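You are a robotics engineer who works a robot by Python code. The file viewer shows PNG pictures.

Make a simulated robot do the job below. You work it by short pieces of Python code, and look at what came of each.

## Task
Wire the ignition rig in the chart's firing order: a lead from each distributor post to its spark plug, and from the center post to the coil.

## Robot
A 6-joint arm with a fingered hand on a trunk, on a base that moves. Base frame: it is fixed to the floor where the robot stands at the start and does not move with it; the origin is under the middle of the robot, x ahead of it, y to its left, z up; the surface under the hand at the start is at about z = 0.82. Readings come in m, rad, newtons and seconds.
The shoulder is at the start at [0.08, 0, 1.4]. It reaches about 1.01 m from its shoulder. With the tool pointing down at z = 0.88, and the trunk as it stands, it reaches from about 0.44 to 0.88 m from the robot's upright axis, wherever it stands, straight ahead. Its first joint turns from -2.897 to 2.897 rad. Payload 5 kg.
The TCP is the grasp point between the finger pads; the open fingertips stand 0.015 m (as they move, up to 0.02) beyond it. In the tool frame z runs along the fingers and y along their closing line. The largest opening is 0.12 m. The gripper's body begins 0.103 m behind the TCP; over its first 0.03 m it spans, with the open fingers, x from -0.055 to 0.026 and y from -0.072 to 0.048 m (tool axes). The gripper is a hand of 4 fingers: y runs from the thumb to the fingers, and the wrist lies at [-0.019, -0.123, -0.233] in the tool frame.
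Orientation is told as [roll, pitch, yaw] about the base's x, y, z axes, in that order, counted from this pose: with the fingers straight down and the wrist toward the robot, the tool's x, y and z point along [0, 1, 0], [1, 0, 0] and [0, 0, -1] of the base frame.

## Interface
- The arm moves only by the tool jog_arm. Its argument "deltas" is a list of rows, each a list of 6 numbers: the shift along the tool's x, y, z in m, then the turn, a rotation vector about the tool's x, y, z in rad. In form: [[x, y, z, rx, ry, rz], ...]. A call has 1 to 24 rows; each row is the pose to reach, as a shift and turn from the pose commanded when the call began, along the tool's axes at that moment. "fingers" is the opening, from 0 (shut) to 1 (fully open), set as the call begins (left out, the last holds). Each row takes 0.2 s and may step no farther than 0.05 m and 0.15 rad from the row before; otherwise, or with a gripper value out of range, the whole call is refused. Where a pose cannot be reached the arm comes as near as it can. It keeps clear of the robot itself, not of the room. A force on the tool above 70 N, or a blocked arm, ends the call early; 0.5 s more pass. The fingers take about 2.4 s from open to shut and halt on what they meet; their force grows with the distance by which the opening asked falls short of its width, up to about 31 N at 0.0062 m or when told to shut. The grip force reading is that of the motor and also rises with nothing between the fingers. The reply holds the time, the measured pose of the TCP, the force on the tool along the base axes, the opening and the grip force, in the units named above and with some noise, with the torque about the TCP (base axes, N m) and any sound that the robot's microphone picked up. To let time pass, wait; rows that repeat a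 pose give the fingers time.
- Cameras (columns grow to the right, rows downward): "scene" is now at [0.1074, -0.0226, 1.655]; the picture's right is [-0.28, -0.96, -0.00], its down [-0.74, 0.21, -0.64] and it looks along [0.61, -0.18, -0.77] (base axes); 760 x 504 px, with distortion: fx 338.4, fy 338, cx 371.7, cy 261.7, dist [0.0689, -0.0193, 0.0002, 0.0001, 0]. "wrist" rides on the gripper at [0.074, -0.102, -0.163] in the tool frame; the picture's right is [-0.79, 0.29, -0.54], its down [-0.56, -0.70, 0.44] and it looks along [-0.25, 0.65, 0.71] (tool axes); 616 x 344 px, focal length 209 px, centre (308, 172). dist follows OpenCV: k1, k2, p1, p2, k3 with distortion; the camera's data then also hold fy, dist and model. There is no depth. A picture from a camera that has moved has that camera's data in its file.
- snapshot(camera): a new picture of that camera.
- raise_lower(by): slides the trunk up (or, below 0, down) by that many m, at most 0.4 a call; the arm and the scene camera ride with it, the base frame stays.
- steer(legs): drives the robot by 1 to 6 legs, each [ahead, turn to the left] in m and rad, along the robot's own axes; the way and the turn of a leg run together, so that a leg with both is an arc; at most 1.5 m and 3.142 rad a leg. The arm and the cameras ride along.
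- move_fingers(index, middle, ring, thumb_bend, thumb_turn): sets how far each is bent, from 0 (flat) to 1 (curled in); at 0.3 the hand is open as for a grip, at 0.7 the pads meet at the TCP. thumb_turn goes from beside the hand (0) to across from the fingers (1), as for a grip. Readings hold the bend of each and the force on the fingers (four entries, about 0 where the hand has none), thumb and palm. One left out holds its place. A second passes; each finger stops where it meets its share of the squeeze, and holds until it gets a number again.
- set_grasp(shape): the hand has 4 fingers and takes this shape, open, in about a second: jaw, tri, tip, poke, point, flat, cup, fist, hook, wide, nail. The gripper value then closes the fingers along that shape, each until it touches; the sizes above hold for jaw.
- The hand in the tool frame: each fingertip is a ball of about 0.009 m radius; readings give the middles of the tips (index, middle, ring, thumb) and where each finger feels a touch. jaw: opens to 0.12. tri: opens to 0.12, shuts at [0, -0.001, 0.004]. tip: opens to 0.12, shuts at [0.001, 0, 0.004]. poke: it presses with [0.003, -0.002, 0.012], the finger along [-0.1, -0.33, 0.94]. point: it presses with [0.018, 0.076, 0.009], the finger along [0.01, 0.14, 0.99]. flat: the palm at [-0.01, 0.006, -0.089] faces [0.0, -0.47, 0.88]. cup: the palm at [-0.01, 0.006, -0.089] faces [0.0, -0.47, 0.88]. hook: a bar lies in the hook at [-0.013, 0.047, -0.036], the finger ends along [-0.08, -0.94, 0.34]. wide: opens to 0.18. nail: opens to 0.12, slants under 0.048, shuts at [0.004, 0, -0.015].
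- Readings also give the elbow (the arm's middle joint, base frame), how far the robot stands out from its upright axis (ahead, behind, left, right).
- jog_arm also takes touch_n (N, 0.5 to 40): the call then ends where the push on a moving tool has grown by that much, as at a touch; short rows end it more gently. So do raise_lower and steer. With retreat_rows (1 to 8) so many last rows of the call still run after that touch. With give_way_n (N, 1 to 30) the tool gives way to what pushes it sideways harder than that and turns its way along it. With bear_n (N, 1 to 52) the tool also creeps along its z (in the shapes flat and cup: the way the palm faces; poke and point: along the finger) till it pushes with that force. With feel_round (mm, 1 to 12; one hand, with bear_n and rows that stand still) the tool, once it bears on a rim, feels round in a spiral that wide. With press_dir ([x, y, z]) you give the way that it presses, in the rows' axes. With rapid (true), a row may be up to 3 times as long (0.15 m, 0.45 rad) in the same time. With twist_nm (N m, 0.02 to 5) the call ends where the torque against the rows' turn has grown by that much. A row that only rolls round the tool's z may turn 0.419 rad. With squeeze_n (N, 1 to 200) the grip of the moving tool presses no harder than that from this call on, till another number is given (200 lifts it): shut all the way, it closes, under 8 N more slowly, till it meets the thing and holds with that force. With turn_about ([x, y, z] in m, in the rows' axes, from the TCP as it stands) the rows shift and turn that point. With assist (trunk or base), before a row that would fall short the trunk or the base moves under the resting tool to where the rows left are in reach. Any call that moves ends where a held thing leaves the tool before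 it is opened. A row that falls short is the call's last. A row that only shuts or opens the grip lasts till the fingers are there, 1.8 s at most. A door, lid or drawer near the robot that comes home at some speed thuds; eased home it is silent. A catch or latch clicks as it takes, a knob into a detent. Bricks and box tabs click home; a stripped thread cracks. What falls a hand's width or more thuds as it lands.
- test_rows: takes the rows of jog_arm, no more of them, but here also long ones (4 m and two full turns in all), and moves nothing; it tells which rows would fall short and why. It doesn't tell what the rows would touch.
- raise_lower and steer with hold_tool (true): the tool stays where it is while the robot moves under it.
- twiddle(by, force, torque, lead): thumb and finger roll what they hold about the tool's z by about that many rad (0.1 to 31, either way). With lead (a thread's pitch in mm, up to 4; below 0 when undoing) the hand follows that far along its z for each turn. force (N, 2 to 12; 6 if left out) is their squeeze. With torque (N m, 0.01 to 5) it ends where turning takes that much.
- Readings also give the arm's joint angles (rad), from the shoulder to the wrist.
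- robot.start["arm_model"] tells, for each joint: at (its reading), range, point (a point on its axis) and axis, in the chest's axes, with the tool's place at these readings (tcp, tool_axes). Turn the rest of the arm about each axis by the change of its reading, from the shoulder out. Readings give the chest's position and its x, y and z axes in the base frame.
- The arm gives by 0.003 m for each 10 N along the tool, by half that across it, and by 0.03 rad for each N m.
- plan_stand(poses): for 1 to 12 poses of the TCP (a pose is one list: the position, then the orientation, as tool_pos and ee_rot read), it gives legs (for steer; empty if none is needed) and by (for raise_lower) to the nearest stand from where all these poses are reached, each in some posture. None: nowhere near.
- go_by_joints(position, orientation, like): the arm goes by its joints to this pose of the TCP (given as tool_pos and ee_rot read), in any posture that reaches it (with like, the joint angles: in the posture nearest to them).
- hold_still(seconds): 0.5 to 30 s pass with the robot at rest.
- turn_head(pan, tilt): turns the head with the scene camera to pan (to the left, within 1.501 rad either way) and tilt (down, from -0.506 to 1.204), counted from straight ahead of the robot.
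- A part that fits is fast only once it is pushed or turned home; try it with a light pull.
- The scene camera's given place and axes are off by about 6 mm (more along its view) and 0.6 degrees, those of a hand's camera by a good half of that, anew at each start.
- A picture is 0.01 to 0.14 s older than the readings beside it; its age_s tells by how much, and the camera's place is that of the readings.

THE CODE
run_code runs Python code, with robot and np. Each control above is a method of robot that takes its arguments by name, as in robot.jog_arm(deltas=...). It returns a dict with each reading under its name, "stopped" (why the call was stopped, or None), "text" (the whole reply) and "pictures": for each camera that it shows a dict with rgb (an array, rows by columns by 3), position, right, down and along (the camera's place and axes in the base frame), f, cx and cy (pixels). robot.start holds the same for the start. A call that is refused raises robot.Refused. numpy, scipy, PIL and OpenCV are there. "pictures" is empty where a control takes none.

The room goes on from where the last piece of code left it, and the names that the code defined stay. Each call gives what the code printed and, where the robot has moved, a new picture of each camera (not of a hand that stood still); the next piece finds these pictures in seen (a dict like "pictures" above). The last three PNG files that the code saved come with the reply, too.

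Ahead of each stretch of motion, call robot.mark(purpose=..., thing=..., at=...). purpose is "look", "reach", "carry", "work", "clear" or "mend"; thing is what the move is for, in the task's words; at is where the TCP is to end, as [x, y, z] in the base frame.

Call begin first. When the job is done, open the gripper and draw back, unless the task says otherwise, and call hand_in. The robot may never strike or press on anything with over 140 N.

Request:
begin()

```text
The code runs in /workdir/runs/start0.
t: 0.0
tool_pos: [0.4881, -0.523, 1.21]
ee_rot: [0.001, 0.0, 0.001]
wrist_force: [0.3, -0.6, -0.7]
ft_torque: [0.03, 0.01, 0.02]
gripper_width: 0.1197
grasp_force: 0.0
shape: jaw
bend: [0.3, 0.3, 0.3, 0.3, 0.97]
finger forces: [0.0, 0.1, 0.1, 0.0, 0.0, 0.0]
fingertips: [[0.0085, 0.0684, 0.0035], [-0.015, 0.0685, 0.0051], [-0.0369, 0.0692, 0.0007], [-0.0004, -0.0689, 0.0022]]
joint angles: [1.087, 0.995, 0.0, 1.442, 0.63, -2.011, -0.688]
elbow: [0.2483, -0.3212, 1.2093]
trunk travel left (down, up): [-0.679, 0.161]
robot x, y, heading: [-0.0013, 0.0014, 0.003]
stands out: [0.58, 0.296, 0.338, 0.599]
chest position: [0.0007, -0.0009, 1.3998]
chest axes: [[1.0, 0.0, -0.0001], [0.0, 1.0, 0.0002], [0.0001, -0.0002, 1.0]]
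head pan, tilt: [-0.279, 0.88]
at 0 s; pictures: scene, wrist
```

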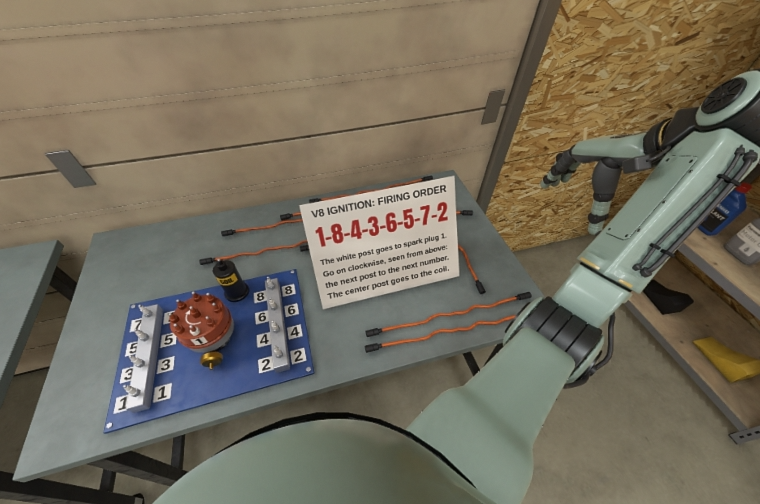

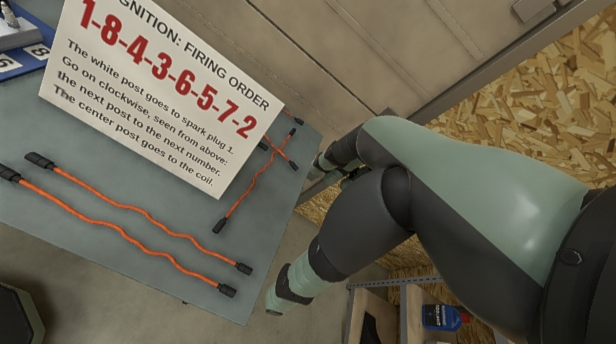

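```python
import cv2, json
from PIL import Image
s=robot.start
for k,v in s.items():
    if k not in('pictures',): print(k, v)
for k,p in s['pictures'].items():
    print(k,{a:b for a,b in p.items() if a!='rgb'})
def save(p,name,box=None,sc=3):
    im=p['rgb'] if isinstance(p,dict) else p
    if box: im=im[box[1]:box[3],box[0]:box[2]]
    im=cv2.resize(im,None,fx=sc,fy=sc,interpolation=cv2.INTER_CUBIC)
    Image.fromarray(im).save(name)
save(s['pictures']['scene'],'a.png',(90,240,330,440),5)
save(s['pictures']['scene'],'b.png',(180,160,560,380),4)
```

```text
stopped None
text t: 0.0
tool_pos: [0.4881, -0.523, 1.21]
ee_rot: [0.001, 0.0, 0.001]
wrist_force: [0.3, -0.6, -0.7]
ft_torque: [0.03, 0.01, 0.02]
gripper_width: 0.1197
grasp_force: 0.0
shape: jaw
bend: [0.3, 0.3, 0.3, 0.3, 0.97]
finger forces: [0.0, 0.1, 0.1, 0.0, 0.0, 0.0]
fingertips: [[0.0085, 0.0684, 0.0035], [-0.015, 0.0685, 0.0051], [-0.0369, 0.0692, 0.0007], [-0.0004, -0.0689, 0.0022]]
joint angles: [1.087, 0.995, 0.0, 1.442, 0.63, -2.011, -0.688]
elbow: [0.2483, -0.3212, 1.2093]
trunk travel left (down, up): [-0.679, 0.161]
robot x, y, heading: [-0.0013, 0.0014, 0.003]
stands out: [0.58, 0.296, 0.338, 0.599]
chest position: [0.0007, -0.0009, 1.3998]
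chest axes: [[1.0, 0.0, -0.0001], [0.0, 1.0, 0.0002], [0.0001, -0.0002, 1.0]]
head pan, tilt: [-0.279, 0.88]
t 0.0
tool_pos [0.4881, -0.523, 1.21]
ee_rot [0.001, 0.0, 0.001]
wrist_force [0.3, -0.6, -0.7]
ft_torque [0.03, 0.01, 0.02]
gripper_width 0.1197
grasp_force 0.0
shape jaw
bend [0.3, 0.3, 0.3, 0.3, 0.97]
finger forces [0.0, 0.1, 0.1, 0.0, 0.0, 0.0]
fingertips [[0.0085, 0.0684, 0.0035], [-0.015, 0.0685, 0.0051], [-0.0369, 0.0692, 0.0007], [-0.0004, -0.0689, 0.0022]]
joint angles [1.087, 0.995, 0.0, 1.442, 0.63, -2.011, -0.688]
elbow [0.2483, -0.3212, 1.2093]
trunk travel left (down, up) [-0.679, 0.161]
robot x, y, heading [-0.0013, 0.0014, 0.003]
stands out [0.58, 0.296, 0.338, 0.599]
chest position [0.0007, -0.0009, 1.3998]
chest axes [[1.0, 0.0, -0.0001], [0.0, 1.0, 0.0002], [0.0001, -0.0002, 1.0]]
head pan, tilt [-0.279, 0.88]
arm_model {'at': [1.08647, 0.99397, 0.0, 1.44112, 0.62954, -2.0101, -0.68766], 'range': [[-2.86234, 2.86234], [-1.15192, 2.16421], [0.0, 0.0], [0.03491, 2.56563], [-2.86234, 2.86234], [-2.00713, 2.00713], [-3.00197, 3.00197]], 'point': [[0.0799, 0.0003, 0.1051], [0.0799, 0.0003, 0.0001], [0.1276, -0.0903, -0.0665], [0.2486, -0.3204, -0.1894], [0.2952, -0.409, -0.1318], [0.365, -0.5417, 0.0441], [0.4072, -0.5417, -0.0118]], 'axis': [[0.0001, -0.0002, -1.0], [-0.885, -0.4656, 0.0], [0.0, 0.0, 0.0], [-0.885, -0.4656, 0.0], [0.3021, -0.5743, 0.7609], [-0.5068, -0.7728, -0.382], [0.6023, -0.0004, -0.7983]], 'slides': [False, False, False, False, False, False, False], 'tcp': [0.4881, -0.5224, -0.1888], 'tool_axes': [[0.0002, 1.0, -0.0003], [1.0, -0.0002, 0.0006], [0.0006, -0.0003, -1.0]]}
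scene {'position': array([ 0.1074, -0.0226,  1.655 ]), 'right': array([-2.760e-01, -9.612e-01, -2.000e-04]), 'down': array([-0.7408,  0.2128, -0.6371]), 'along': array([ 0.6124, -0.1757, -0.7708]), 'f': 338.4, 'cx': 371.7, 'cy': 261.7, 'fy': 338.0, 'dist': array([ 0.0689, -0.0193,  0.0002,  0.0001,  0.    ]), 'model': 'radial', 'age_s': 0.034}
wrist {'position': array([ 0.3867, -0.4477,  1.3734]), 'right': array([ 0.2877, -0.7908,  0.5401]), 'down': array([-0.7003, -0.5585, -0.4447]), 'along': array([ 0.6534, -0.2503, -0.7145]), 'f': 208.9, 'cx': 308.0, 'cy': 172.0, 'age_s': 0.042}
at 0 s; pictures: a.png, b.png
```

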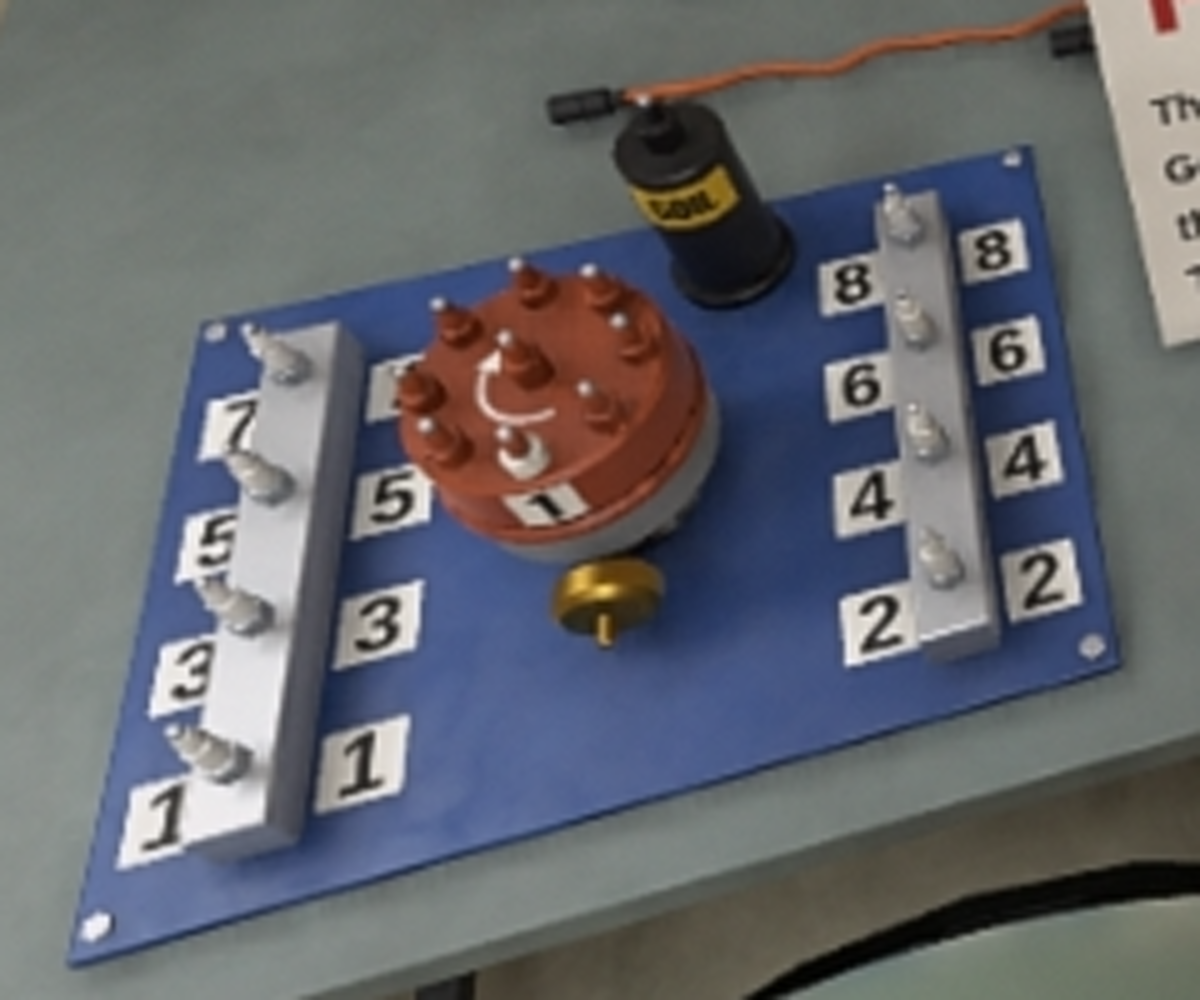

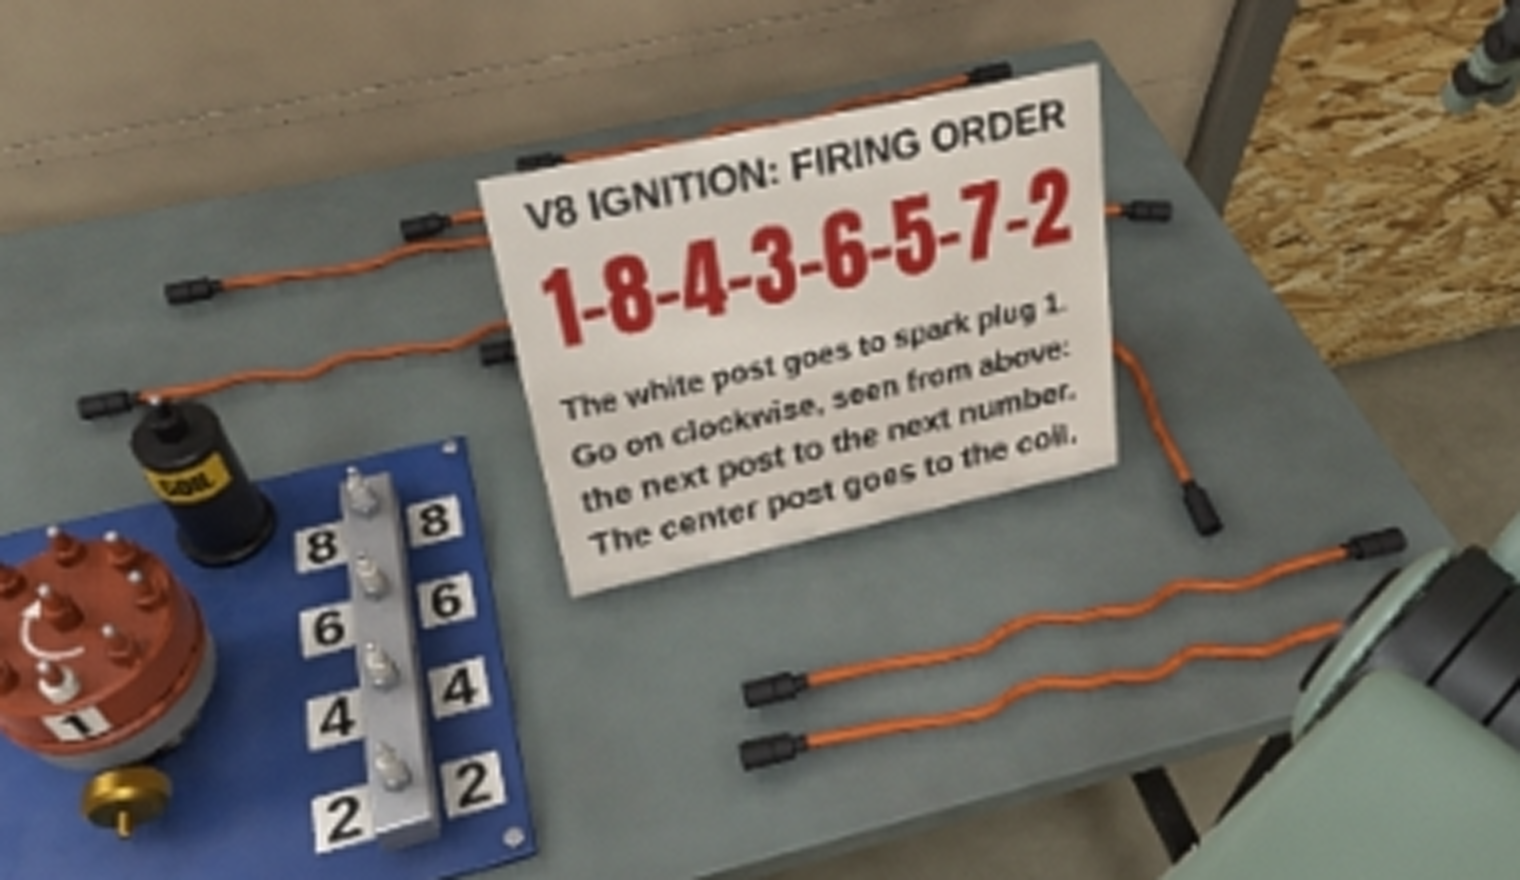

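```python
from scipy.spatial.transform import Rotation as Rot
def K_of(p):
    return np.array([[p['f'],0,p['cx']],[0,p.get('fy',p['f']),p['cy']],[0,0,1.]]), np.array(p.get('dist',np.zeros(5)),float)
def Rc(p):
    M=np.array([p['right'],p['down'],p['along']],float).T
    u,_,vt=np.linalg.svd(M); return u@vt
def ray(p,uv):
    K,d=K_of(p)
    n=cv2.undistortPoints(np.array(uv,float).reshape(-1,1,2),K,d).reshape(-1,2)
    r=np.c_[n,np.ones(len(n))]@Rc(p).T
    return r/np.linalg.norm(r,axis=1)[:,None]
def onz(p,uv,z):
    r=ray(p,uv); o=np.array(p['position'])
    P=o+r*((z-o[2])/r[:,2])[:,None]
    return P[0] if np.ndim(uv)==1 else P
def proj(p,P):
    K,d=K_of(p)
    Q=(np.array(P,float).reshape(-1,3)-p['position'])@Rc(p)
    x=Q[:,0]/Q[:,2]; y=Q[:,1]/Q[:,2]; r2=x*x+y*y
    k=1+d[0]*r2+d[1]*r2**2+d[4]*r2**3
    xd=x*k+2*d[2]*x*y+d[3]*(r2+2*x*x); yd=y*k+d[2]*(r2+2*y*y)+2*d[3]*x*y
    uv=np.c_[K[0,0]*xd+K[0,2],K[1,1]*yd+K[1,2]]
    uv[Q[:,2]<=0]=-1e4
    return uv[0] if np.ndim(P)==1 else uv
def tri(obs):
    A=np.zeros((3,3));b=np.zeros(3)
    for p,uv in obs:
        r=ray(p,uv)[0];M=np.eye(3)-np.outer(r,r);A+=M;b+=M@np.array(p['position'])
    P=np.linalg.solve(A,b)
    return P,[np.round(proj(p,P)-uv,1) for p,uv in obs]
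def topview(p,name,xr=(0.25,1.1),yr=(-0.7,0.7),z=0.82,res=0.001,grid=0.1):
    xs=np.arange(xr[1],xr[0],-res); ys=np.arange(yr[1],yr[0],-res)
    Y,X=np.meshgrid(ys,xs)
    uv=proj(p,np.c_[X.ravel(),Y.ravel(),np.full(X.size,z)]).astype(np.float32)
    im=cv2.remap(p['rgb'],uv[:,0].reshape(X.shape),uv[:,1].reshape(X.shape),cv2.INTER_CUBIC)
    im=np.ascontiguousarray(im)
    ov=im.copy()
    for x in np.arange(np.ceil(xr[0]/grid)*grid,xr[1],grid):
        r=int(round((xr[1]-x)/res)); cv2.line(ov,(0,r),(im.shape[1],r),(255,255,0),1); cv2.putText(im,'%.2f'%x,(2,r-2),0,0.45,(255,255,0),1)
    for y in np.arange(np.ceil(yr[0]/grid)*grid,yr[1],grid):
        c=int(round((yr[1]-y)/res)); cv2.line(ov,(c,0),(c,im.shape[0]),(255,255,0),1); cv2.putText(im,'%.2f'%y,(c+2,12),0,0.45,(255,255,0),1)
    im=cv2.addWeighted(im,0.75,ov,0.25,0)
    if name: Image.fromarray(im).save(name)
    return im
def avg(cam,n=6):
    ps=[robot.snapshot(camera=cam)['pictures'][cam] for i in range(n)]
    p=dict(ps[-1]); p['rgb']=np.clip(np.mean([q['rgb'].astype(float) for q in ps],0)+.5,0,255).astype(np.uint8)
    for k in('position','right','down','along'): p[k]=np.mean([q[k] for q in ps],0)
    return p
S0=avg('scene');W0=avg('wrist')
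topview(S0,'a.png');topview(W0,'b.png')
save(W0,'c.png',(0,0,340,344),4)
import time
```

```text
at 0 s; pictures: a.png, b.png, c.png
```

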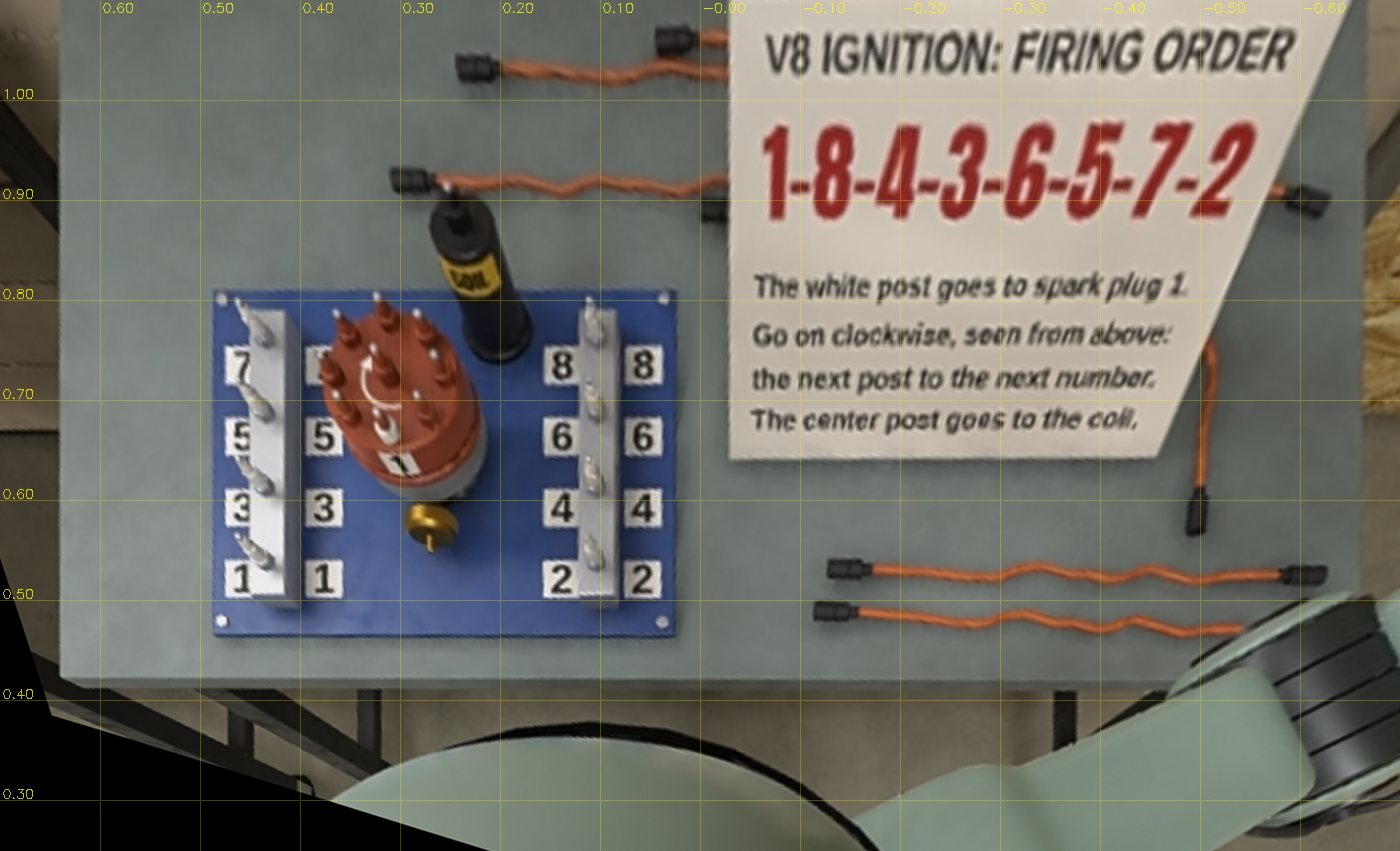

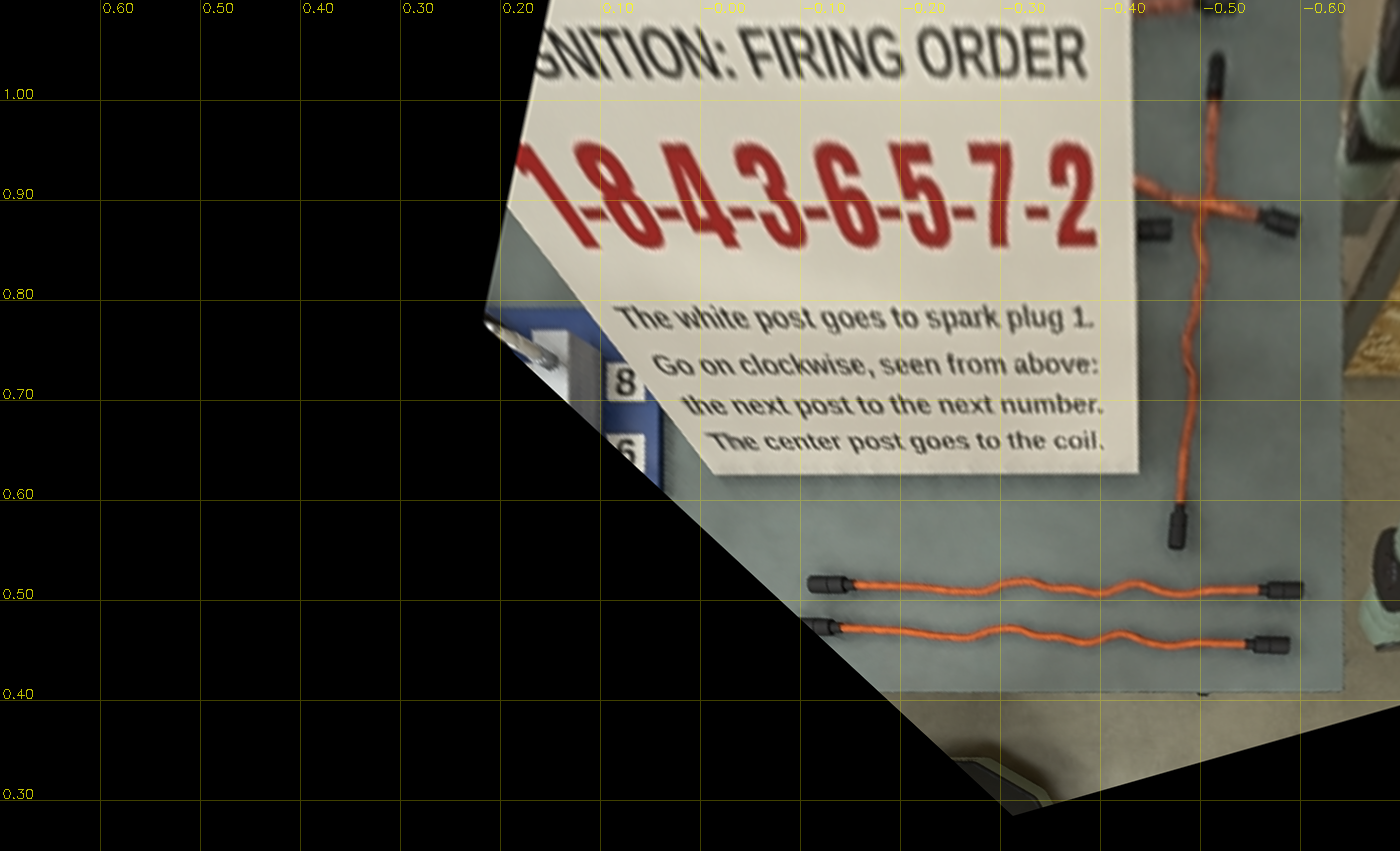

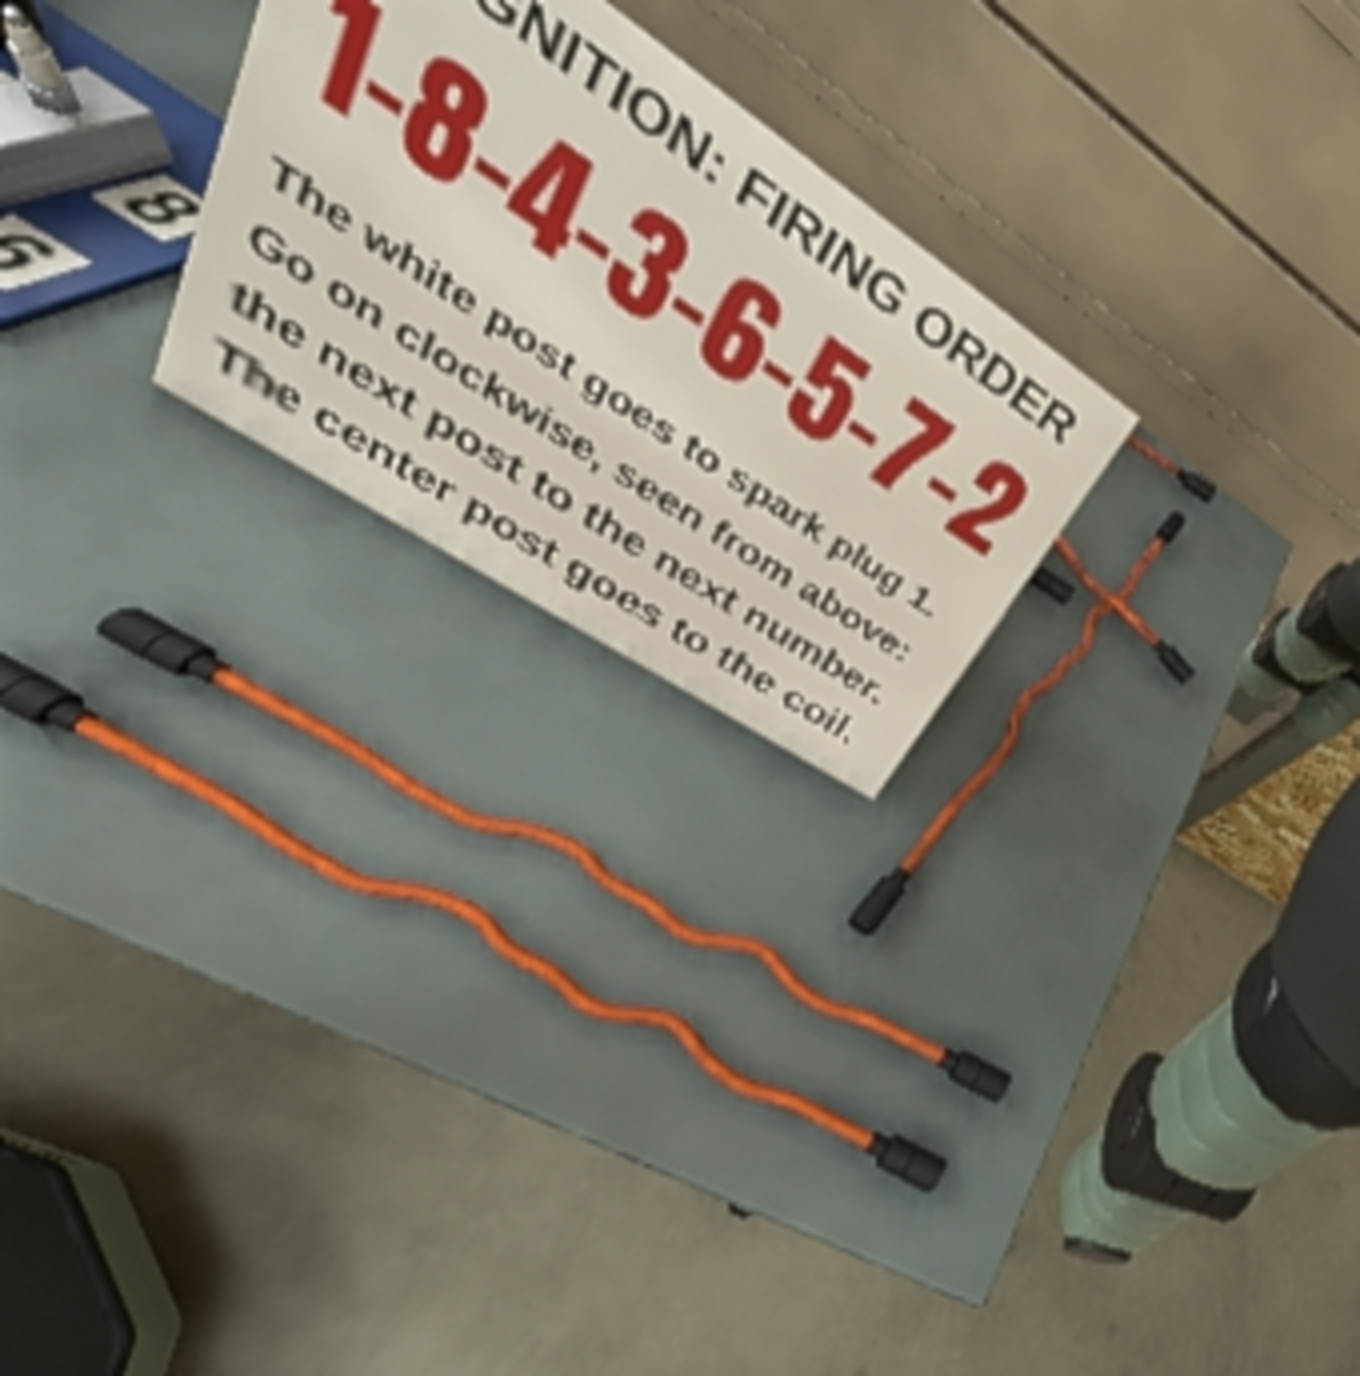

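```python
def zoom(p,box,sc,name=None,marks=None,step=10,gain=1.0):
    x0,y0,x1,y1=box
    im=p['rgb'] if isinstance(p,dict) else p
    M=np.array([[sc,0,-x0*sc],[0,sc,-y0*sc]],float)
    o=cv2.warpAffine(im,M,(int((x1-x0)*sc),int((y1-y0)*sc)),flags=cv2.INTER_CUBIC)
    if gain!=1: o=(255*(o/255.)**(1/gain)).astype(np.uint8)
    o=np.ascontiguousarray(o)
    for x in range(int(np.ceil(x0/step)*step),int(x1),step):
        c=int((x-x0)*sc); cv2.line(o,(c,0),(c,8),(255,255,0),1); cv2.putText(o,str(x),(c-10,20),0,0.38,(255,255,0),1)
    for y in range(int(np.ceil(y0/step)*step),int(y1),step):
        r=int((y-y0)*sc); cv2.line(o,(0,r),(8,r),(255,255,0),1); cv2.putText(o,str(y),(10,r+4),0,0.38,(255,255,0),1)
    if marks is not None:
        for u,v in np.reshape(marks,(-1,2)):
            cv2.drawMarker(o,(int(round((u-x0)*sc)),int(round((v-y0)*sc))),(0,255,0),cv2.MARKER_CROSS,7,1)
    if name: Image.fromarray(o).save(name)
    return o
print(tri([(S0,(454.5,175.5)),(W0,(284.5,103.8))]))
print(tri([(S0,(459,276)),(W0,(218.5,199.5))]))
print(tri([(S0,(322.8,309)),(W0,(38,95.5))]))
print(onz(S0,[(299.5,205),(454.5,175.5)],1.10))
print(onz(S0,[(93,233),(452,170),(13,476)],0.82))
topview(S0,'a.png',xr=(0.35,1.3))
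zoom(S0,(520,100,700,260),6,'b.png')
zoom(W0,(250,100,616,344),3.5,'c.png',step=20)
```

```text
(array([ 0.76441172, -0.43910923,  1.10070659]), [array([-0. ,  2.3]), array([ 1.9, -2.2])])
(array([ 0.61692672, -0.43882633,  0.8530015 ]), [array([0.7, 0.9]), array([ 0.4, -1.3])])
(array([ 0.61984488, -0.03068786,  0.84350653]), [array([0.7, 1.6]), array([ 1.2, -2.1])])
[[ 0.77126613 -0.02855692  1.1       ]
 [ 0.77456657 -0.44393114  1.1       ]]
[[ 1.14499896  0.64116273  0.82      ]
 [ 1.14771263 -0.66217201  0.82      ]
 [ 0.43003031  0.64035544  0.82      ]]
at 0 s; pictures: a.png, b.png, c.png
```

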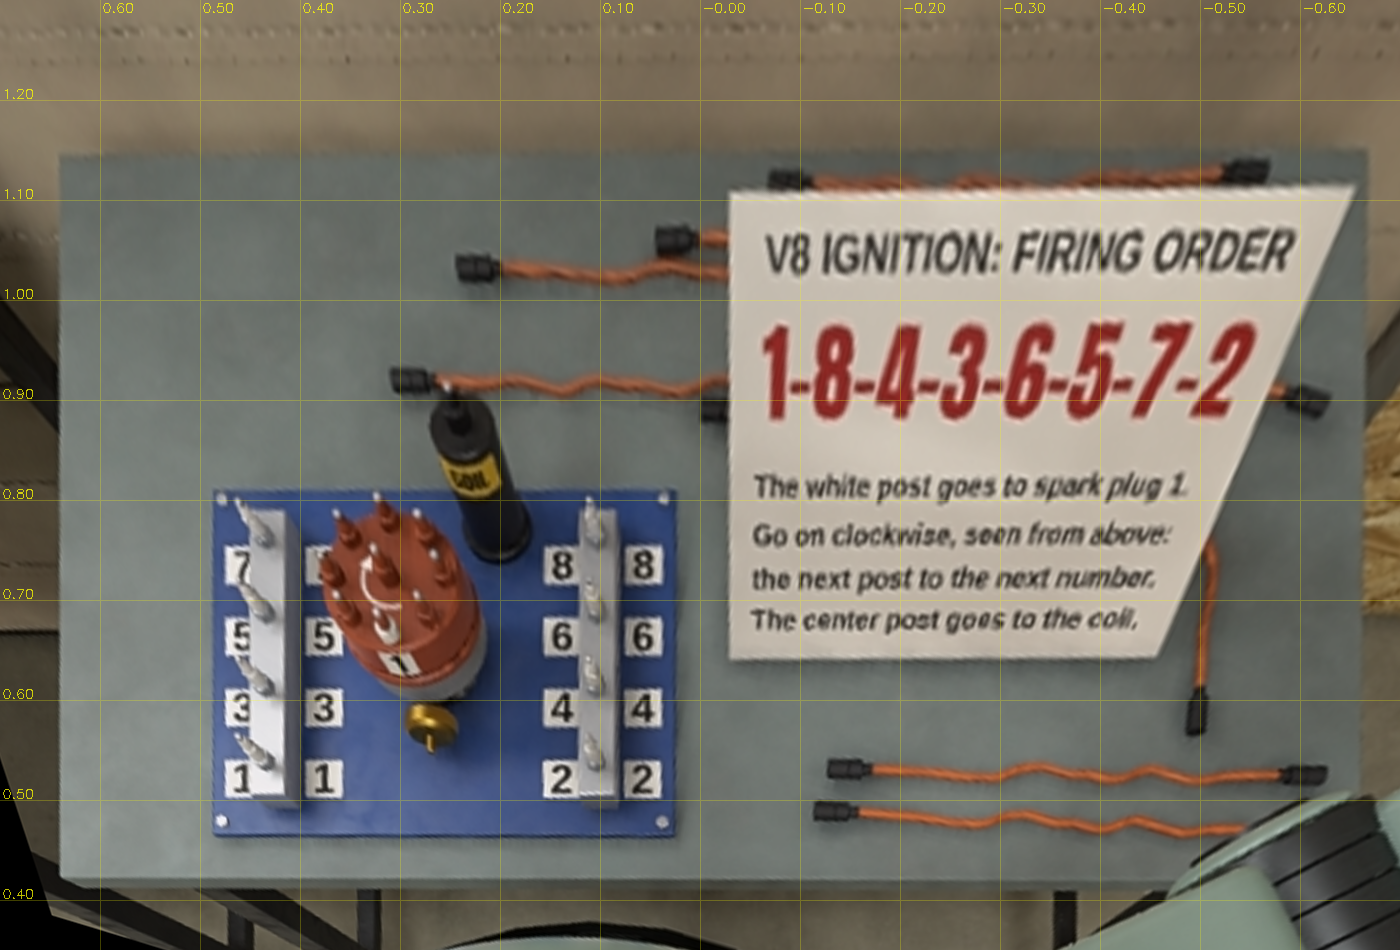

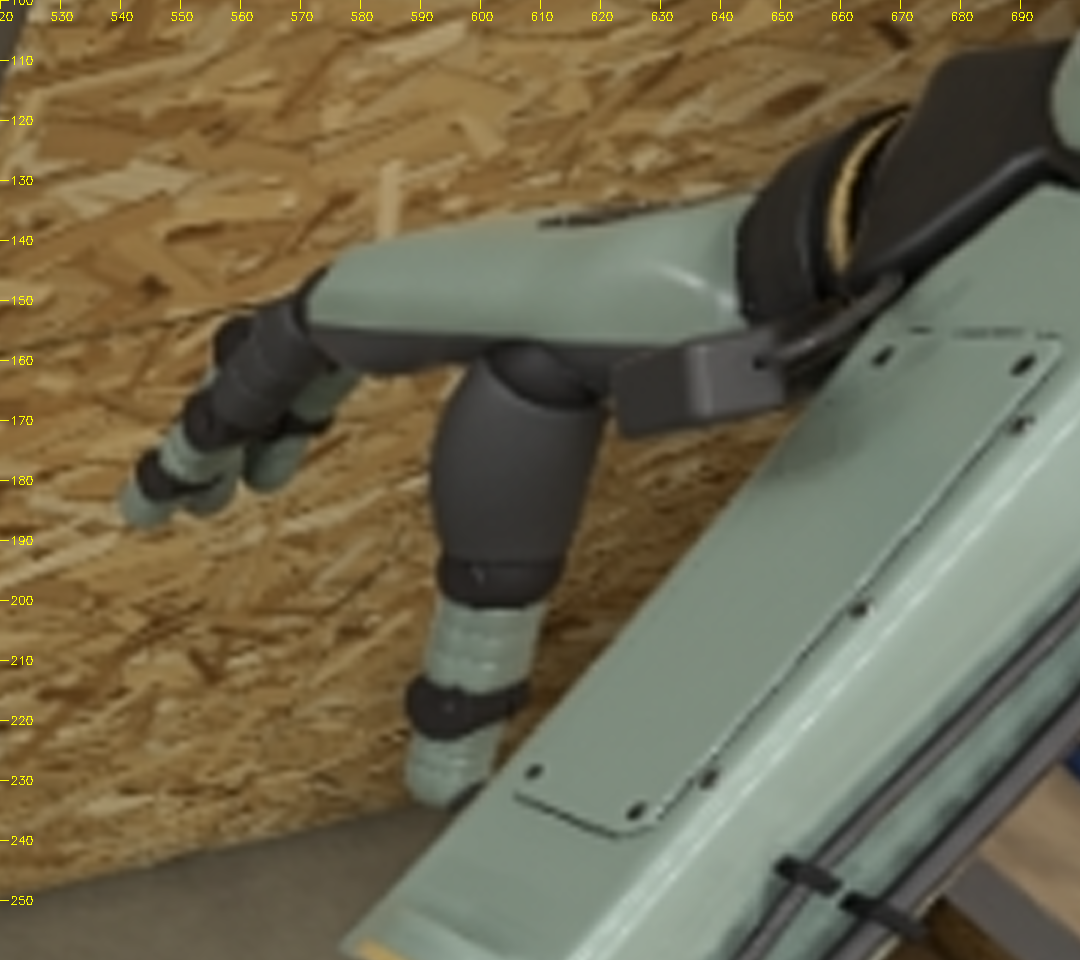

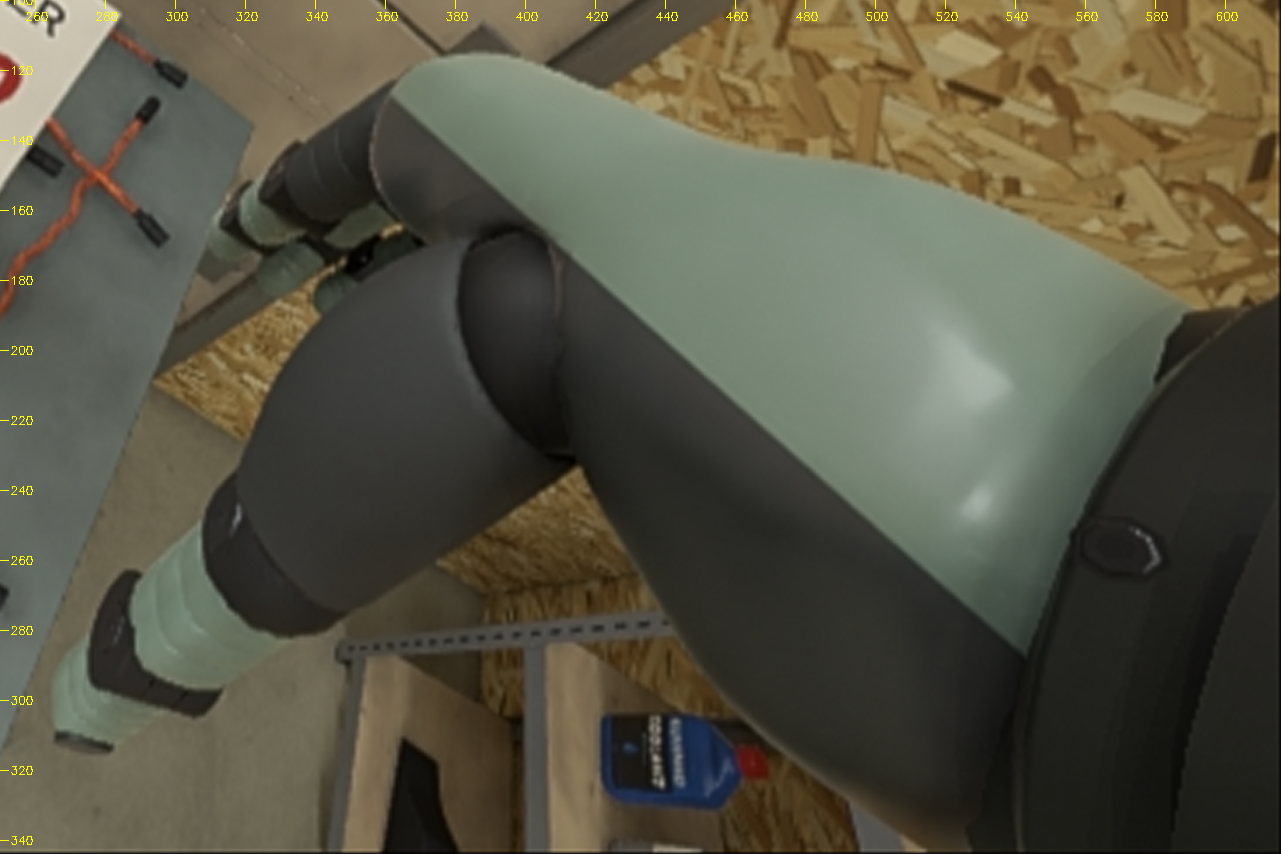

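```python
lib=r'''
import numpy as np
from scipy.spatial.transform import Rotation as Rot
R0=np.array([[0,1,0],[1,0,0],[0,0,-1.]]).T
def rpy2R(e): return Rot.from_euler('xyz',e).as_matrix()@R0
def R2rpy(R): return Rot.from_matrix(R@R0.T).as_euler('xyz')
def unit(v): v=np.array(v,float); return v/np.linalg.norm(v)
def rotv(a,t):
    x,y,z=a; c=np.cos(t); s=np.sin(t); C=1-c
    return np.array([[c+x*x*C,x*y*C-z*s,x*z*C+y*s],[y*x*C+z*s,c+y*y*C,y*z*C-x*s],[z*x*C-y*s,z*y*C+x*s,c+z*z*C]])
'''
exec(lib)
AM=robot.start['arm_model']
Q0=np.array(AM['at']);JP=np.array(AM['point']);JA=np.array([unit(a) if np.any(a) else a for a in AM['axis']]);JR=np.array(AM['range'])
T0=np.array(AM['tcp']);u,_,vt=np.linalg.svd(np.array(AM['tool_axes']).T);TR0=u@vt
JI=[0,1,3,4,5,6]
def fk(q,full=False):
    R=np.eye(3);t=np.zeros(3);pts=[];axs=[]
    for i in JI:
        pts.append(R@JP[i]+t);axs.append(R@JA[i])
        Ri=rotv(JA[i],q[i]-Q0[i]); t=R@(JP[i]-Ri@JP[i])+t; R=R@Ri
    if full: return R@T0+t,R@TR0,np.array(pts),np.array(axs)
    return R@T0+t,R@TR0
qz=np.zeros(7)
p,R,pts,axs=fk(qz,True)
np.set_printoptions(precision=4,suppress=True,linewidth=160)
print(p);print(R);print(pts);print(axs)
```

```text
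[ 0.038   0.0195 -1.007 ]
[[ 0.      0.7989 -0.6015]
 [ 1.     -0.0001 -0.0001]
 [-0.0002 -0.6015 -0.7989]]
[[ 0.0799  0.0003  0.1051]
 [ 0.0799  0.0003  0.0001]
 [ 0.1186  0.0002 -0.407 ]
 [ 0.0799  0.0001 -0.5158]
 [ 0.08    0.0001 -0.7469]
 [ 0.08    0.0001 -0.817 ]]
[[ 0.0001 -0.0002 -1.    ]
 [-0.     -1.      0.0002]
 [-0.     -1.      0.0002]
 [ 0.0003 -0.0002 -1.    ]
 [ 0.     -1.      0.0002]
 [ 0.0003 -0.0002 -1.    ]]
at 0 s; pictures: none, as the robot has not moved
```

```python
p0z,R0z,pts0,_=fk(np.zeros(7),True)
SH=np.array([0.08,0,0]);EL0=np.array([0.0387,0,-0.407]);FW0=np.array([-0.0387,0,-0.340])
WT=R0z.T@(pts0[4]-p0z); print(WT)
L1=np.linalg.norm(EL0);L2=np.linalg.norm(FW0)
a1=np.arctan2(EL0[0],-EL0[2]);a2=np.arctan2(FW0[0],-FW0[2])
def Rz(t): c,s=np.cos(t),np.sin(t); return np.array([[c,-s,0],[s,c,0],[0,0,1.]])
def Ry(t): c,s=np.cos(t),np.sin(t); return np.array([[c,0,s],[0,1,0],[-s,0,c]])
def Rx(t): c,s=np.cos(t),np.sin(t); return np.array([[1,0,0],[0,c,-s],[0,s,c]])
def ik(p,R,stand,lim=True):
    """stand=(x,y,heading,chest z). returns list of (q,margin,elbow,wrist)"""
    B=Rz(stand[2]);o=np.array([stand[0],stand[1],stand[3]])
    pc=B.T@(np.array(p)-o);Rcst=B.T@R
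    w=pc+Rcst@WT; d=w-SH; r=np.hypot(d[0],d[1]); D=np.linalg.norm(d)
    if D>L1+L2-1e-4 or D<0.1: return []
    q1=-np.arctan2(d[1],d[0])
    bend=np.arccos((D*D-L1*L1-L2*L2)/(2*L1*L2))
    q4=bend+a1-a2
    phi=np.arctan2(r,-d[2])-np.arctan2(L2*np.sin(bend),L1+L2*np.cos(bend))
    q2=phi-a1
    Rf=Rz(-q1)@Ry(-q2-q4)
    M=Rf.T@Rcst@R0z.T   # = Rz(-q5)Ry(-q6)Rz(-q7)
    el=B@(SH+Rz(-q1)@Ry(-q2)@EL0)+o; ww=B@w+o
    out=[]
    for sg in(1,-1):
        b=sg*np.arccos(np.clip(M[2,2],-1,1))
        a=np.arctan2(sg*M[1,2],sg*M[0,2]); c=np.arctan2(sg*M[2,1],-sg*M[2,0])
        q=np.array([q1,q2,0,q4,-a,-b,-c])
        m=min(min(q[i]-JR[i,0],JR[i,1]-q[i]) for i in JI)
        if m>0 or not lim: out.append((q,m,el,ww))
    return out
print(ik(s['tool_pos'],rpy2R(s['ee_rot']),(0,0,0,1.4),False)); print(s['joint angles'],s['elbow'])
Z=np.array([0,0,1.])
def pickR(az,th,side=1,roll=0):
    """boot opening direction azimuth az; th tilt of fingers toward opening; side=+1: cable on tool +x"""
    a=np.array([np.cos(az),np.sin(az),0]); z=-Z*np.cos(th)+a*np.sin(th); y=side*np.cross(Z,a); x=np.cross(y,z)
    return rotv(a,roll)@np.array([x,y,z]).T
def insR(az,th,side=1):
    """boot down; fingers' horizontal direction az; th is the pick tilt"""
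    f=np.array([np.cos(az),np.sin(az),0]); z=-Z*np.sin(th)+f*np.cos(th); y=-side*np.cross(Z,f); x=np.cross(y,z)
    return np.array([x,y,z]).T
th=np.radians(45)
print(pickR(-np.pi/2,th).T@np.array([0,-1,0]), insR(1.0,th).T@(-Z))
for side in(1,-1):
  print('side',side)
  for azd in range(-180,180,30):
    o=[]
    for h in(1.2,1.3,1.4,1.55):
        r=ik([0.635,0.26,0.97],insR(np.radians(azd),th,side),(0.05,0.2,0,h))
        o.append(' '.join('%.2f'%x[1] for x in r) or '-')
    o2=[]
    for h in(1.2,1.3,1.4,1.55):
        r=ik([0.635,0.0,0.83],pickR(np.radians(azd),th,side),(0.05,0.2,0,h))
        o2.append(' '.join('%.2f'%x[1] for x in r) or '-')
    print(azd,'ins',o,'pick',o2)
```

```text
[-0.0194 -0.1229 -0.233 ]
[(array([ 1.087 ,  0.9935,  0.    ,  1.4382,  0.6297, -2.0091, -0.6902]), np.float64(-0.0019849795933120085), array([ 0.2485, -0.3206,  1.2103]), array([ 0.3652, -0.5428,  1.443 ])), (array([ 1.087 ,  0.9935,  0.    ,  1.4382, -2.5119,  2.0091,  2.4514]), np.float64(-0.0019849795933120085), array([ 0.2485, -0.3206,  1.2103]), array([ 0.3652, -0.5428,  1.443 ]))]
[1.087, 0.995, 0.0, 1.442, 0.63, -2.011, -0.688] [0.2483, -0.3212, 1.2093]
[-0.7071 -0.      0.7071] [-0.7071  0.      0.7071]
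side 1
-180 ins ['-', '-', '-', '-'] pick ['-', '-', '-', '-']
-150 ins ['-', '-', '-', '-'] pick ['0.01 0.01', '0.14 0.14', '0.31 0.31', '-']
-120 ins ['-', '-', '-', '-'] pick ['0.29 0.02', '0.46', '0.63 0.14', '0.75 0.61']
-90 ins ['-', '-', '-', '-'] pick ['0.42 0.23', '0.60 0.27', '0.85 0.11', '1.15 0.08']
-60 ins ['-', '-', '-', '0.00 0.00'] pick ['0.32', '0.50', '0.75', '1.14 0.11']
-30 ins ['-', '-', '-', '0.18 0.18'] pick ['0.42 0.42', '0.61 0.46', '0.85 0.53', '0.50 0.76']
0 ins ['0.01 0.01', '0.17 0.17', '0.35 0.35', '0.58 0.61'] pick ['0.10 0.10', '0.24 0.24', '0.39 0.39', '0.04 0.69']
30 ins ['0.05 0.05', '0.17 0.17', '0.36 0.20', '0.75 0.35'] pick ['-', '-', '0.05 0.08', '-']
60 ins ['0.08 0.01', '0.20', '0.38 0.02', '0.77 0.15'] pick ['-', '-', '-', '-']
90 ins ['0.14 0.14', '0.34 0.21', '0.54 0.00', '0.83 0.06'] pick ['-', '-', '-', '-']
120 ins ['-', '0.09', '0.22 0.10', '0.46 0.46'] pick ['-', '-', '-', '-']
150 ins ['-', '-', '-', '0.33 0.33'] pick ['-', '-', '-', '-']
side -1
-180 ins ['-', '-', '-', '-'] pick ['-', '-', '-', '-']
-150 ins ['-', '-', '-', '0.12 0.12'] pick ['-', '-', '-', '-']
-120 ins ['-', '-', '0.06 0.06', '0.28 0.28'] pick ['-', '-', '-', '-']
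-90 ins ['0.05 0.05', '0.20 0.15', '0.37', '0.63 0.14'] pick ['-', '-', '-', '-']
-60 ins ['0.13 0.13', '0.26 0.21', '0.42 0.23', '0.78 0.10'] pick ['-', '0.03 0.03', '0.18 0.20', '-']
-30 ins ['0.07', '0.17', '0.33', '0.70'] pick ['0.25 0.25', '0.42 0.42', '0.59 0.60', '0.15 0.80']
0 ins ['0.06 0.06', '0.28 0.28', '0.45 0.45', '0.81 0.56'] pick ['0.33 0.20', '0.53 0.25', '0.80 0.35', '0.66 0.76']
30 ins ['-', '-', '0.12 0.12', '0.35 0.35'] pick ['0.35', '0.55', '0.82 0.06', '1.15']
60 ins ['-', '-', '-', '0.03 0.03'] pick ['0.47 0.15', '0.67', '0.87', '0.83 0.51']
90 ins ['-', '-', '-', '0.05 0.05'] pick ['0.19', '0.34 0.19', '0.51 0.44', '-']
120 ins ['-', '-', '-', '-'] pick ['-', '0.11 0.11', '-', '-']
150 ins ['-', '-', '-', '-'] pick ['-', '-', '-', '-']
at 0 s; pictures: none, as the robot has not moved
```

```python
robot.mark(purpose="look",thing="table and ignition rig",at=[0.488,-0.523,1.21])
r=robot.turn_head(pan=0.9,tilt=1.2); print(r['text'])
S1=avg('scene'); save(S1,'a.png',None,2)
```

```text
t: 1.8
tool_pos: [0.488, -0.523, 1.21]
ee_rot: [0.001, 0.0, 0.001]
wrist_force: [-0.3, 0.1, -0.8]
ft_torque: [0.0, -0.03, 0.01]
gripper_width: 0.1197
grasp_force: 0.0
shape: jaw
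bend: [0.3, 0.3, 0.3, 0.3, 0.97]
finger forces: [0.0, 0.1, 0.0, 0.0, 0.0, 0.0]
fingertips: [[0.0085, 0.0684, 0.0035], [-0.015, 0.0685, 0.0051], [-0.0369, 0.0692, 0.0007], [-0.0004, -0.0689, 0.0022]]
joint angles: [1.087, 0.995, 0.0, 1.442, 0.63, -2.011, -0.688]
elbow: [0.2483, -0.3212, 1.2093]
trunk travel left (down, up): [-0.679, 0.161]
robot x, y, heading: [-0.0013, 0.0014, 0.003]
stands out: [0.58, 0.296, 0.338, 0.599]
chest position: [0.0007, -0.0009, 1.3998]
chest axes: [[1.0, 0.0, 0.0], [0.0, 1.0, 0.0002], [0.0, -0.0002, 1.0]]
head pan, tilt: [0.901, 1.201]
at 2 s; pictures: scene, wrist, a.png
```

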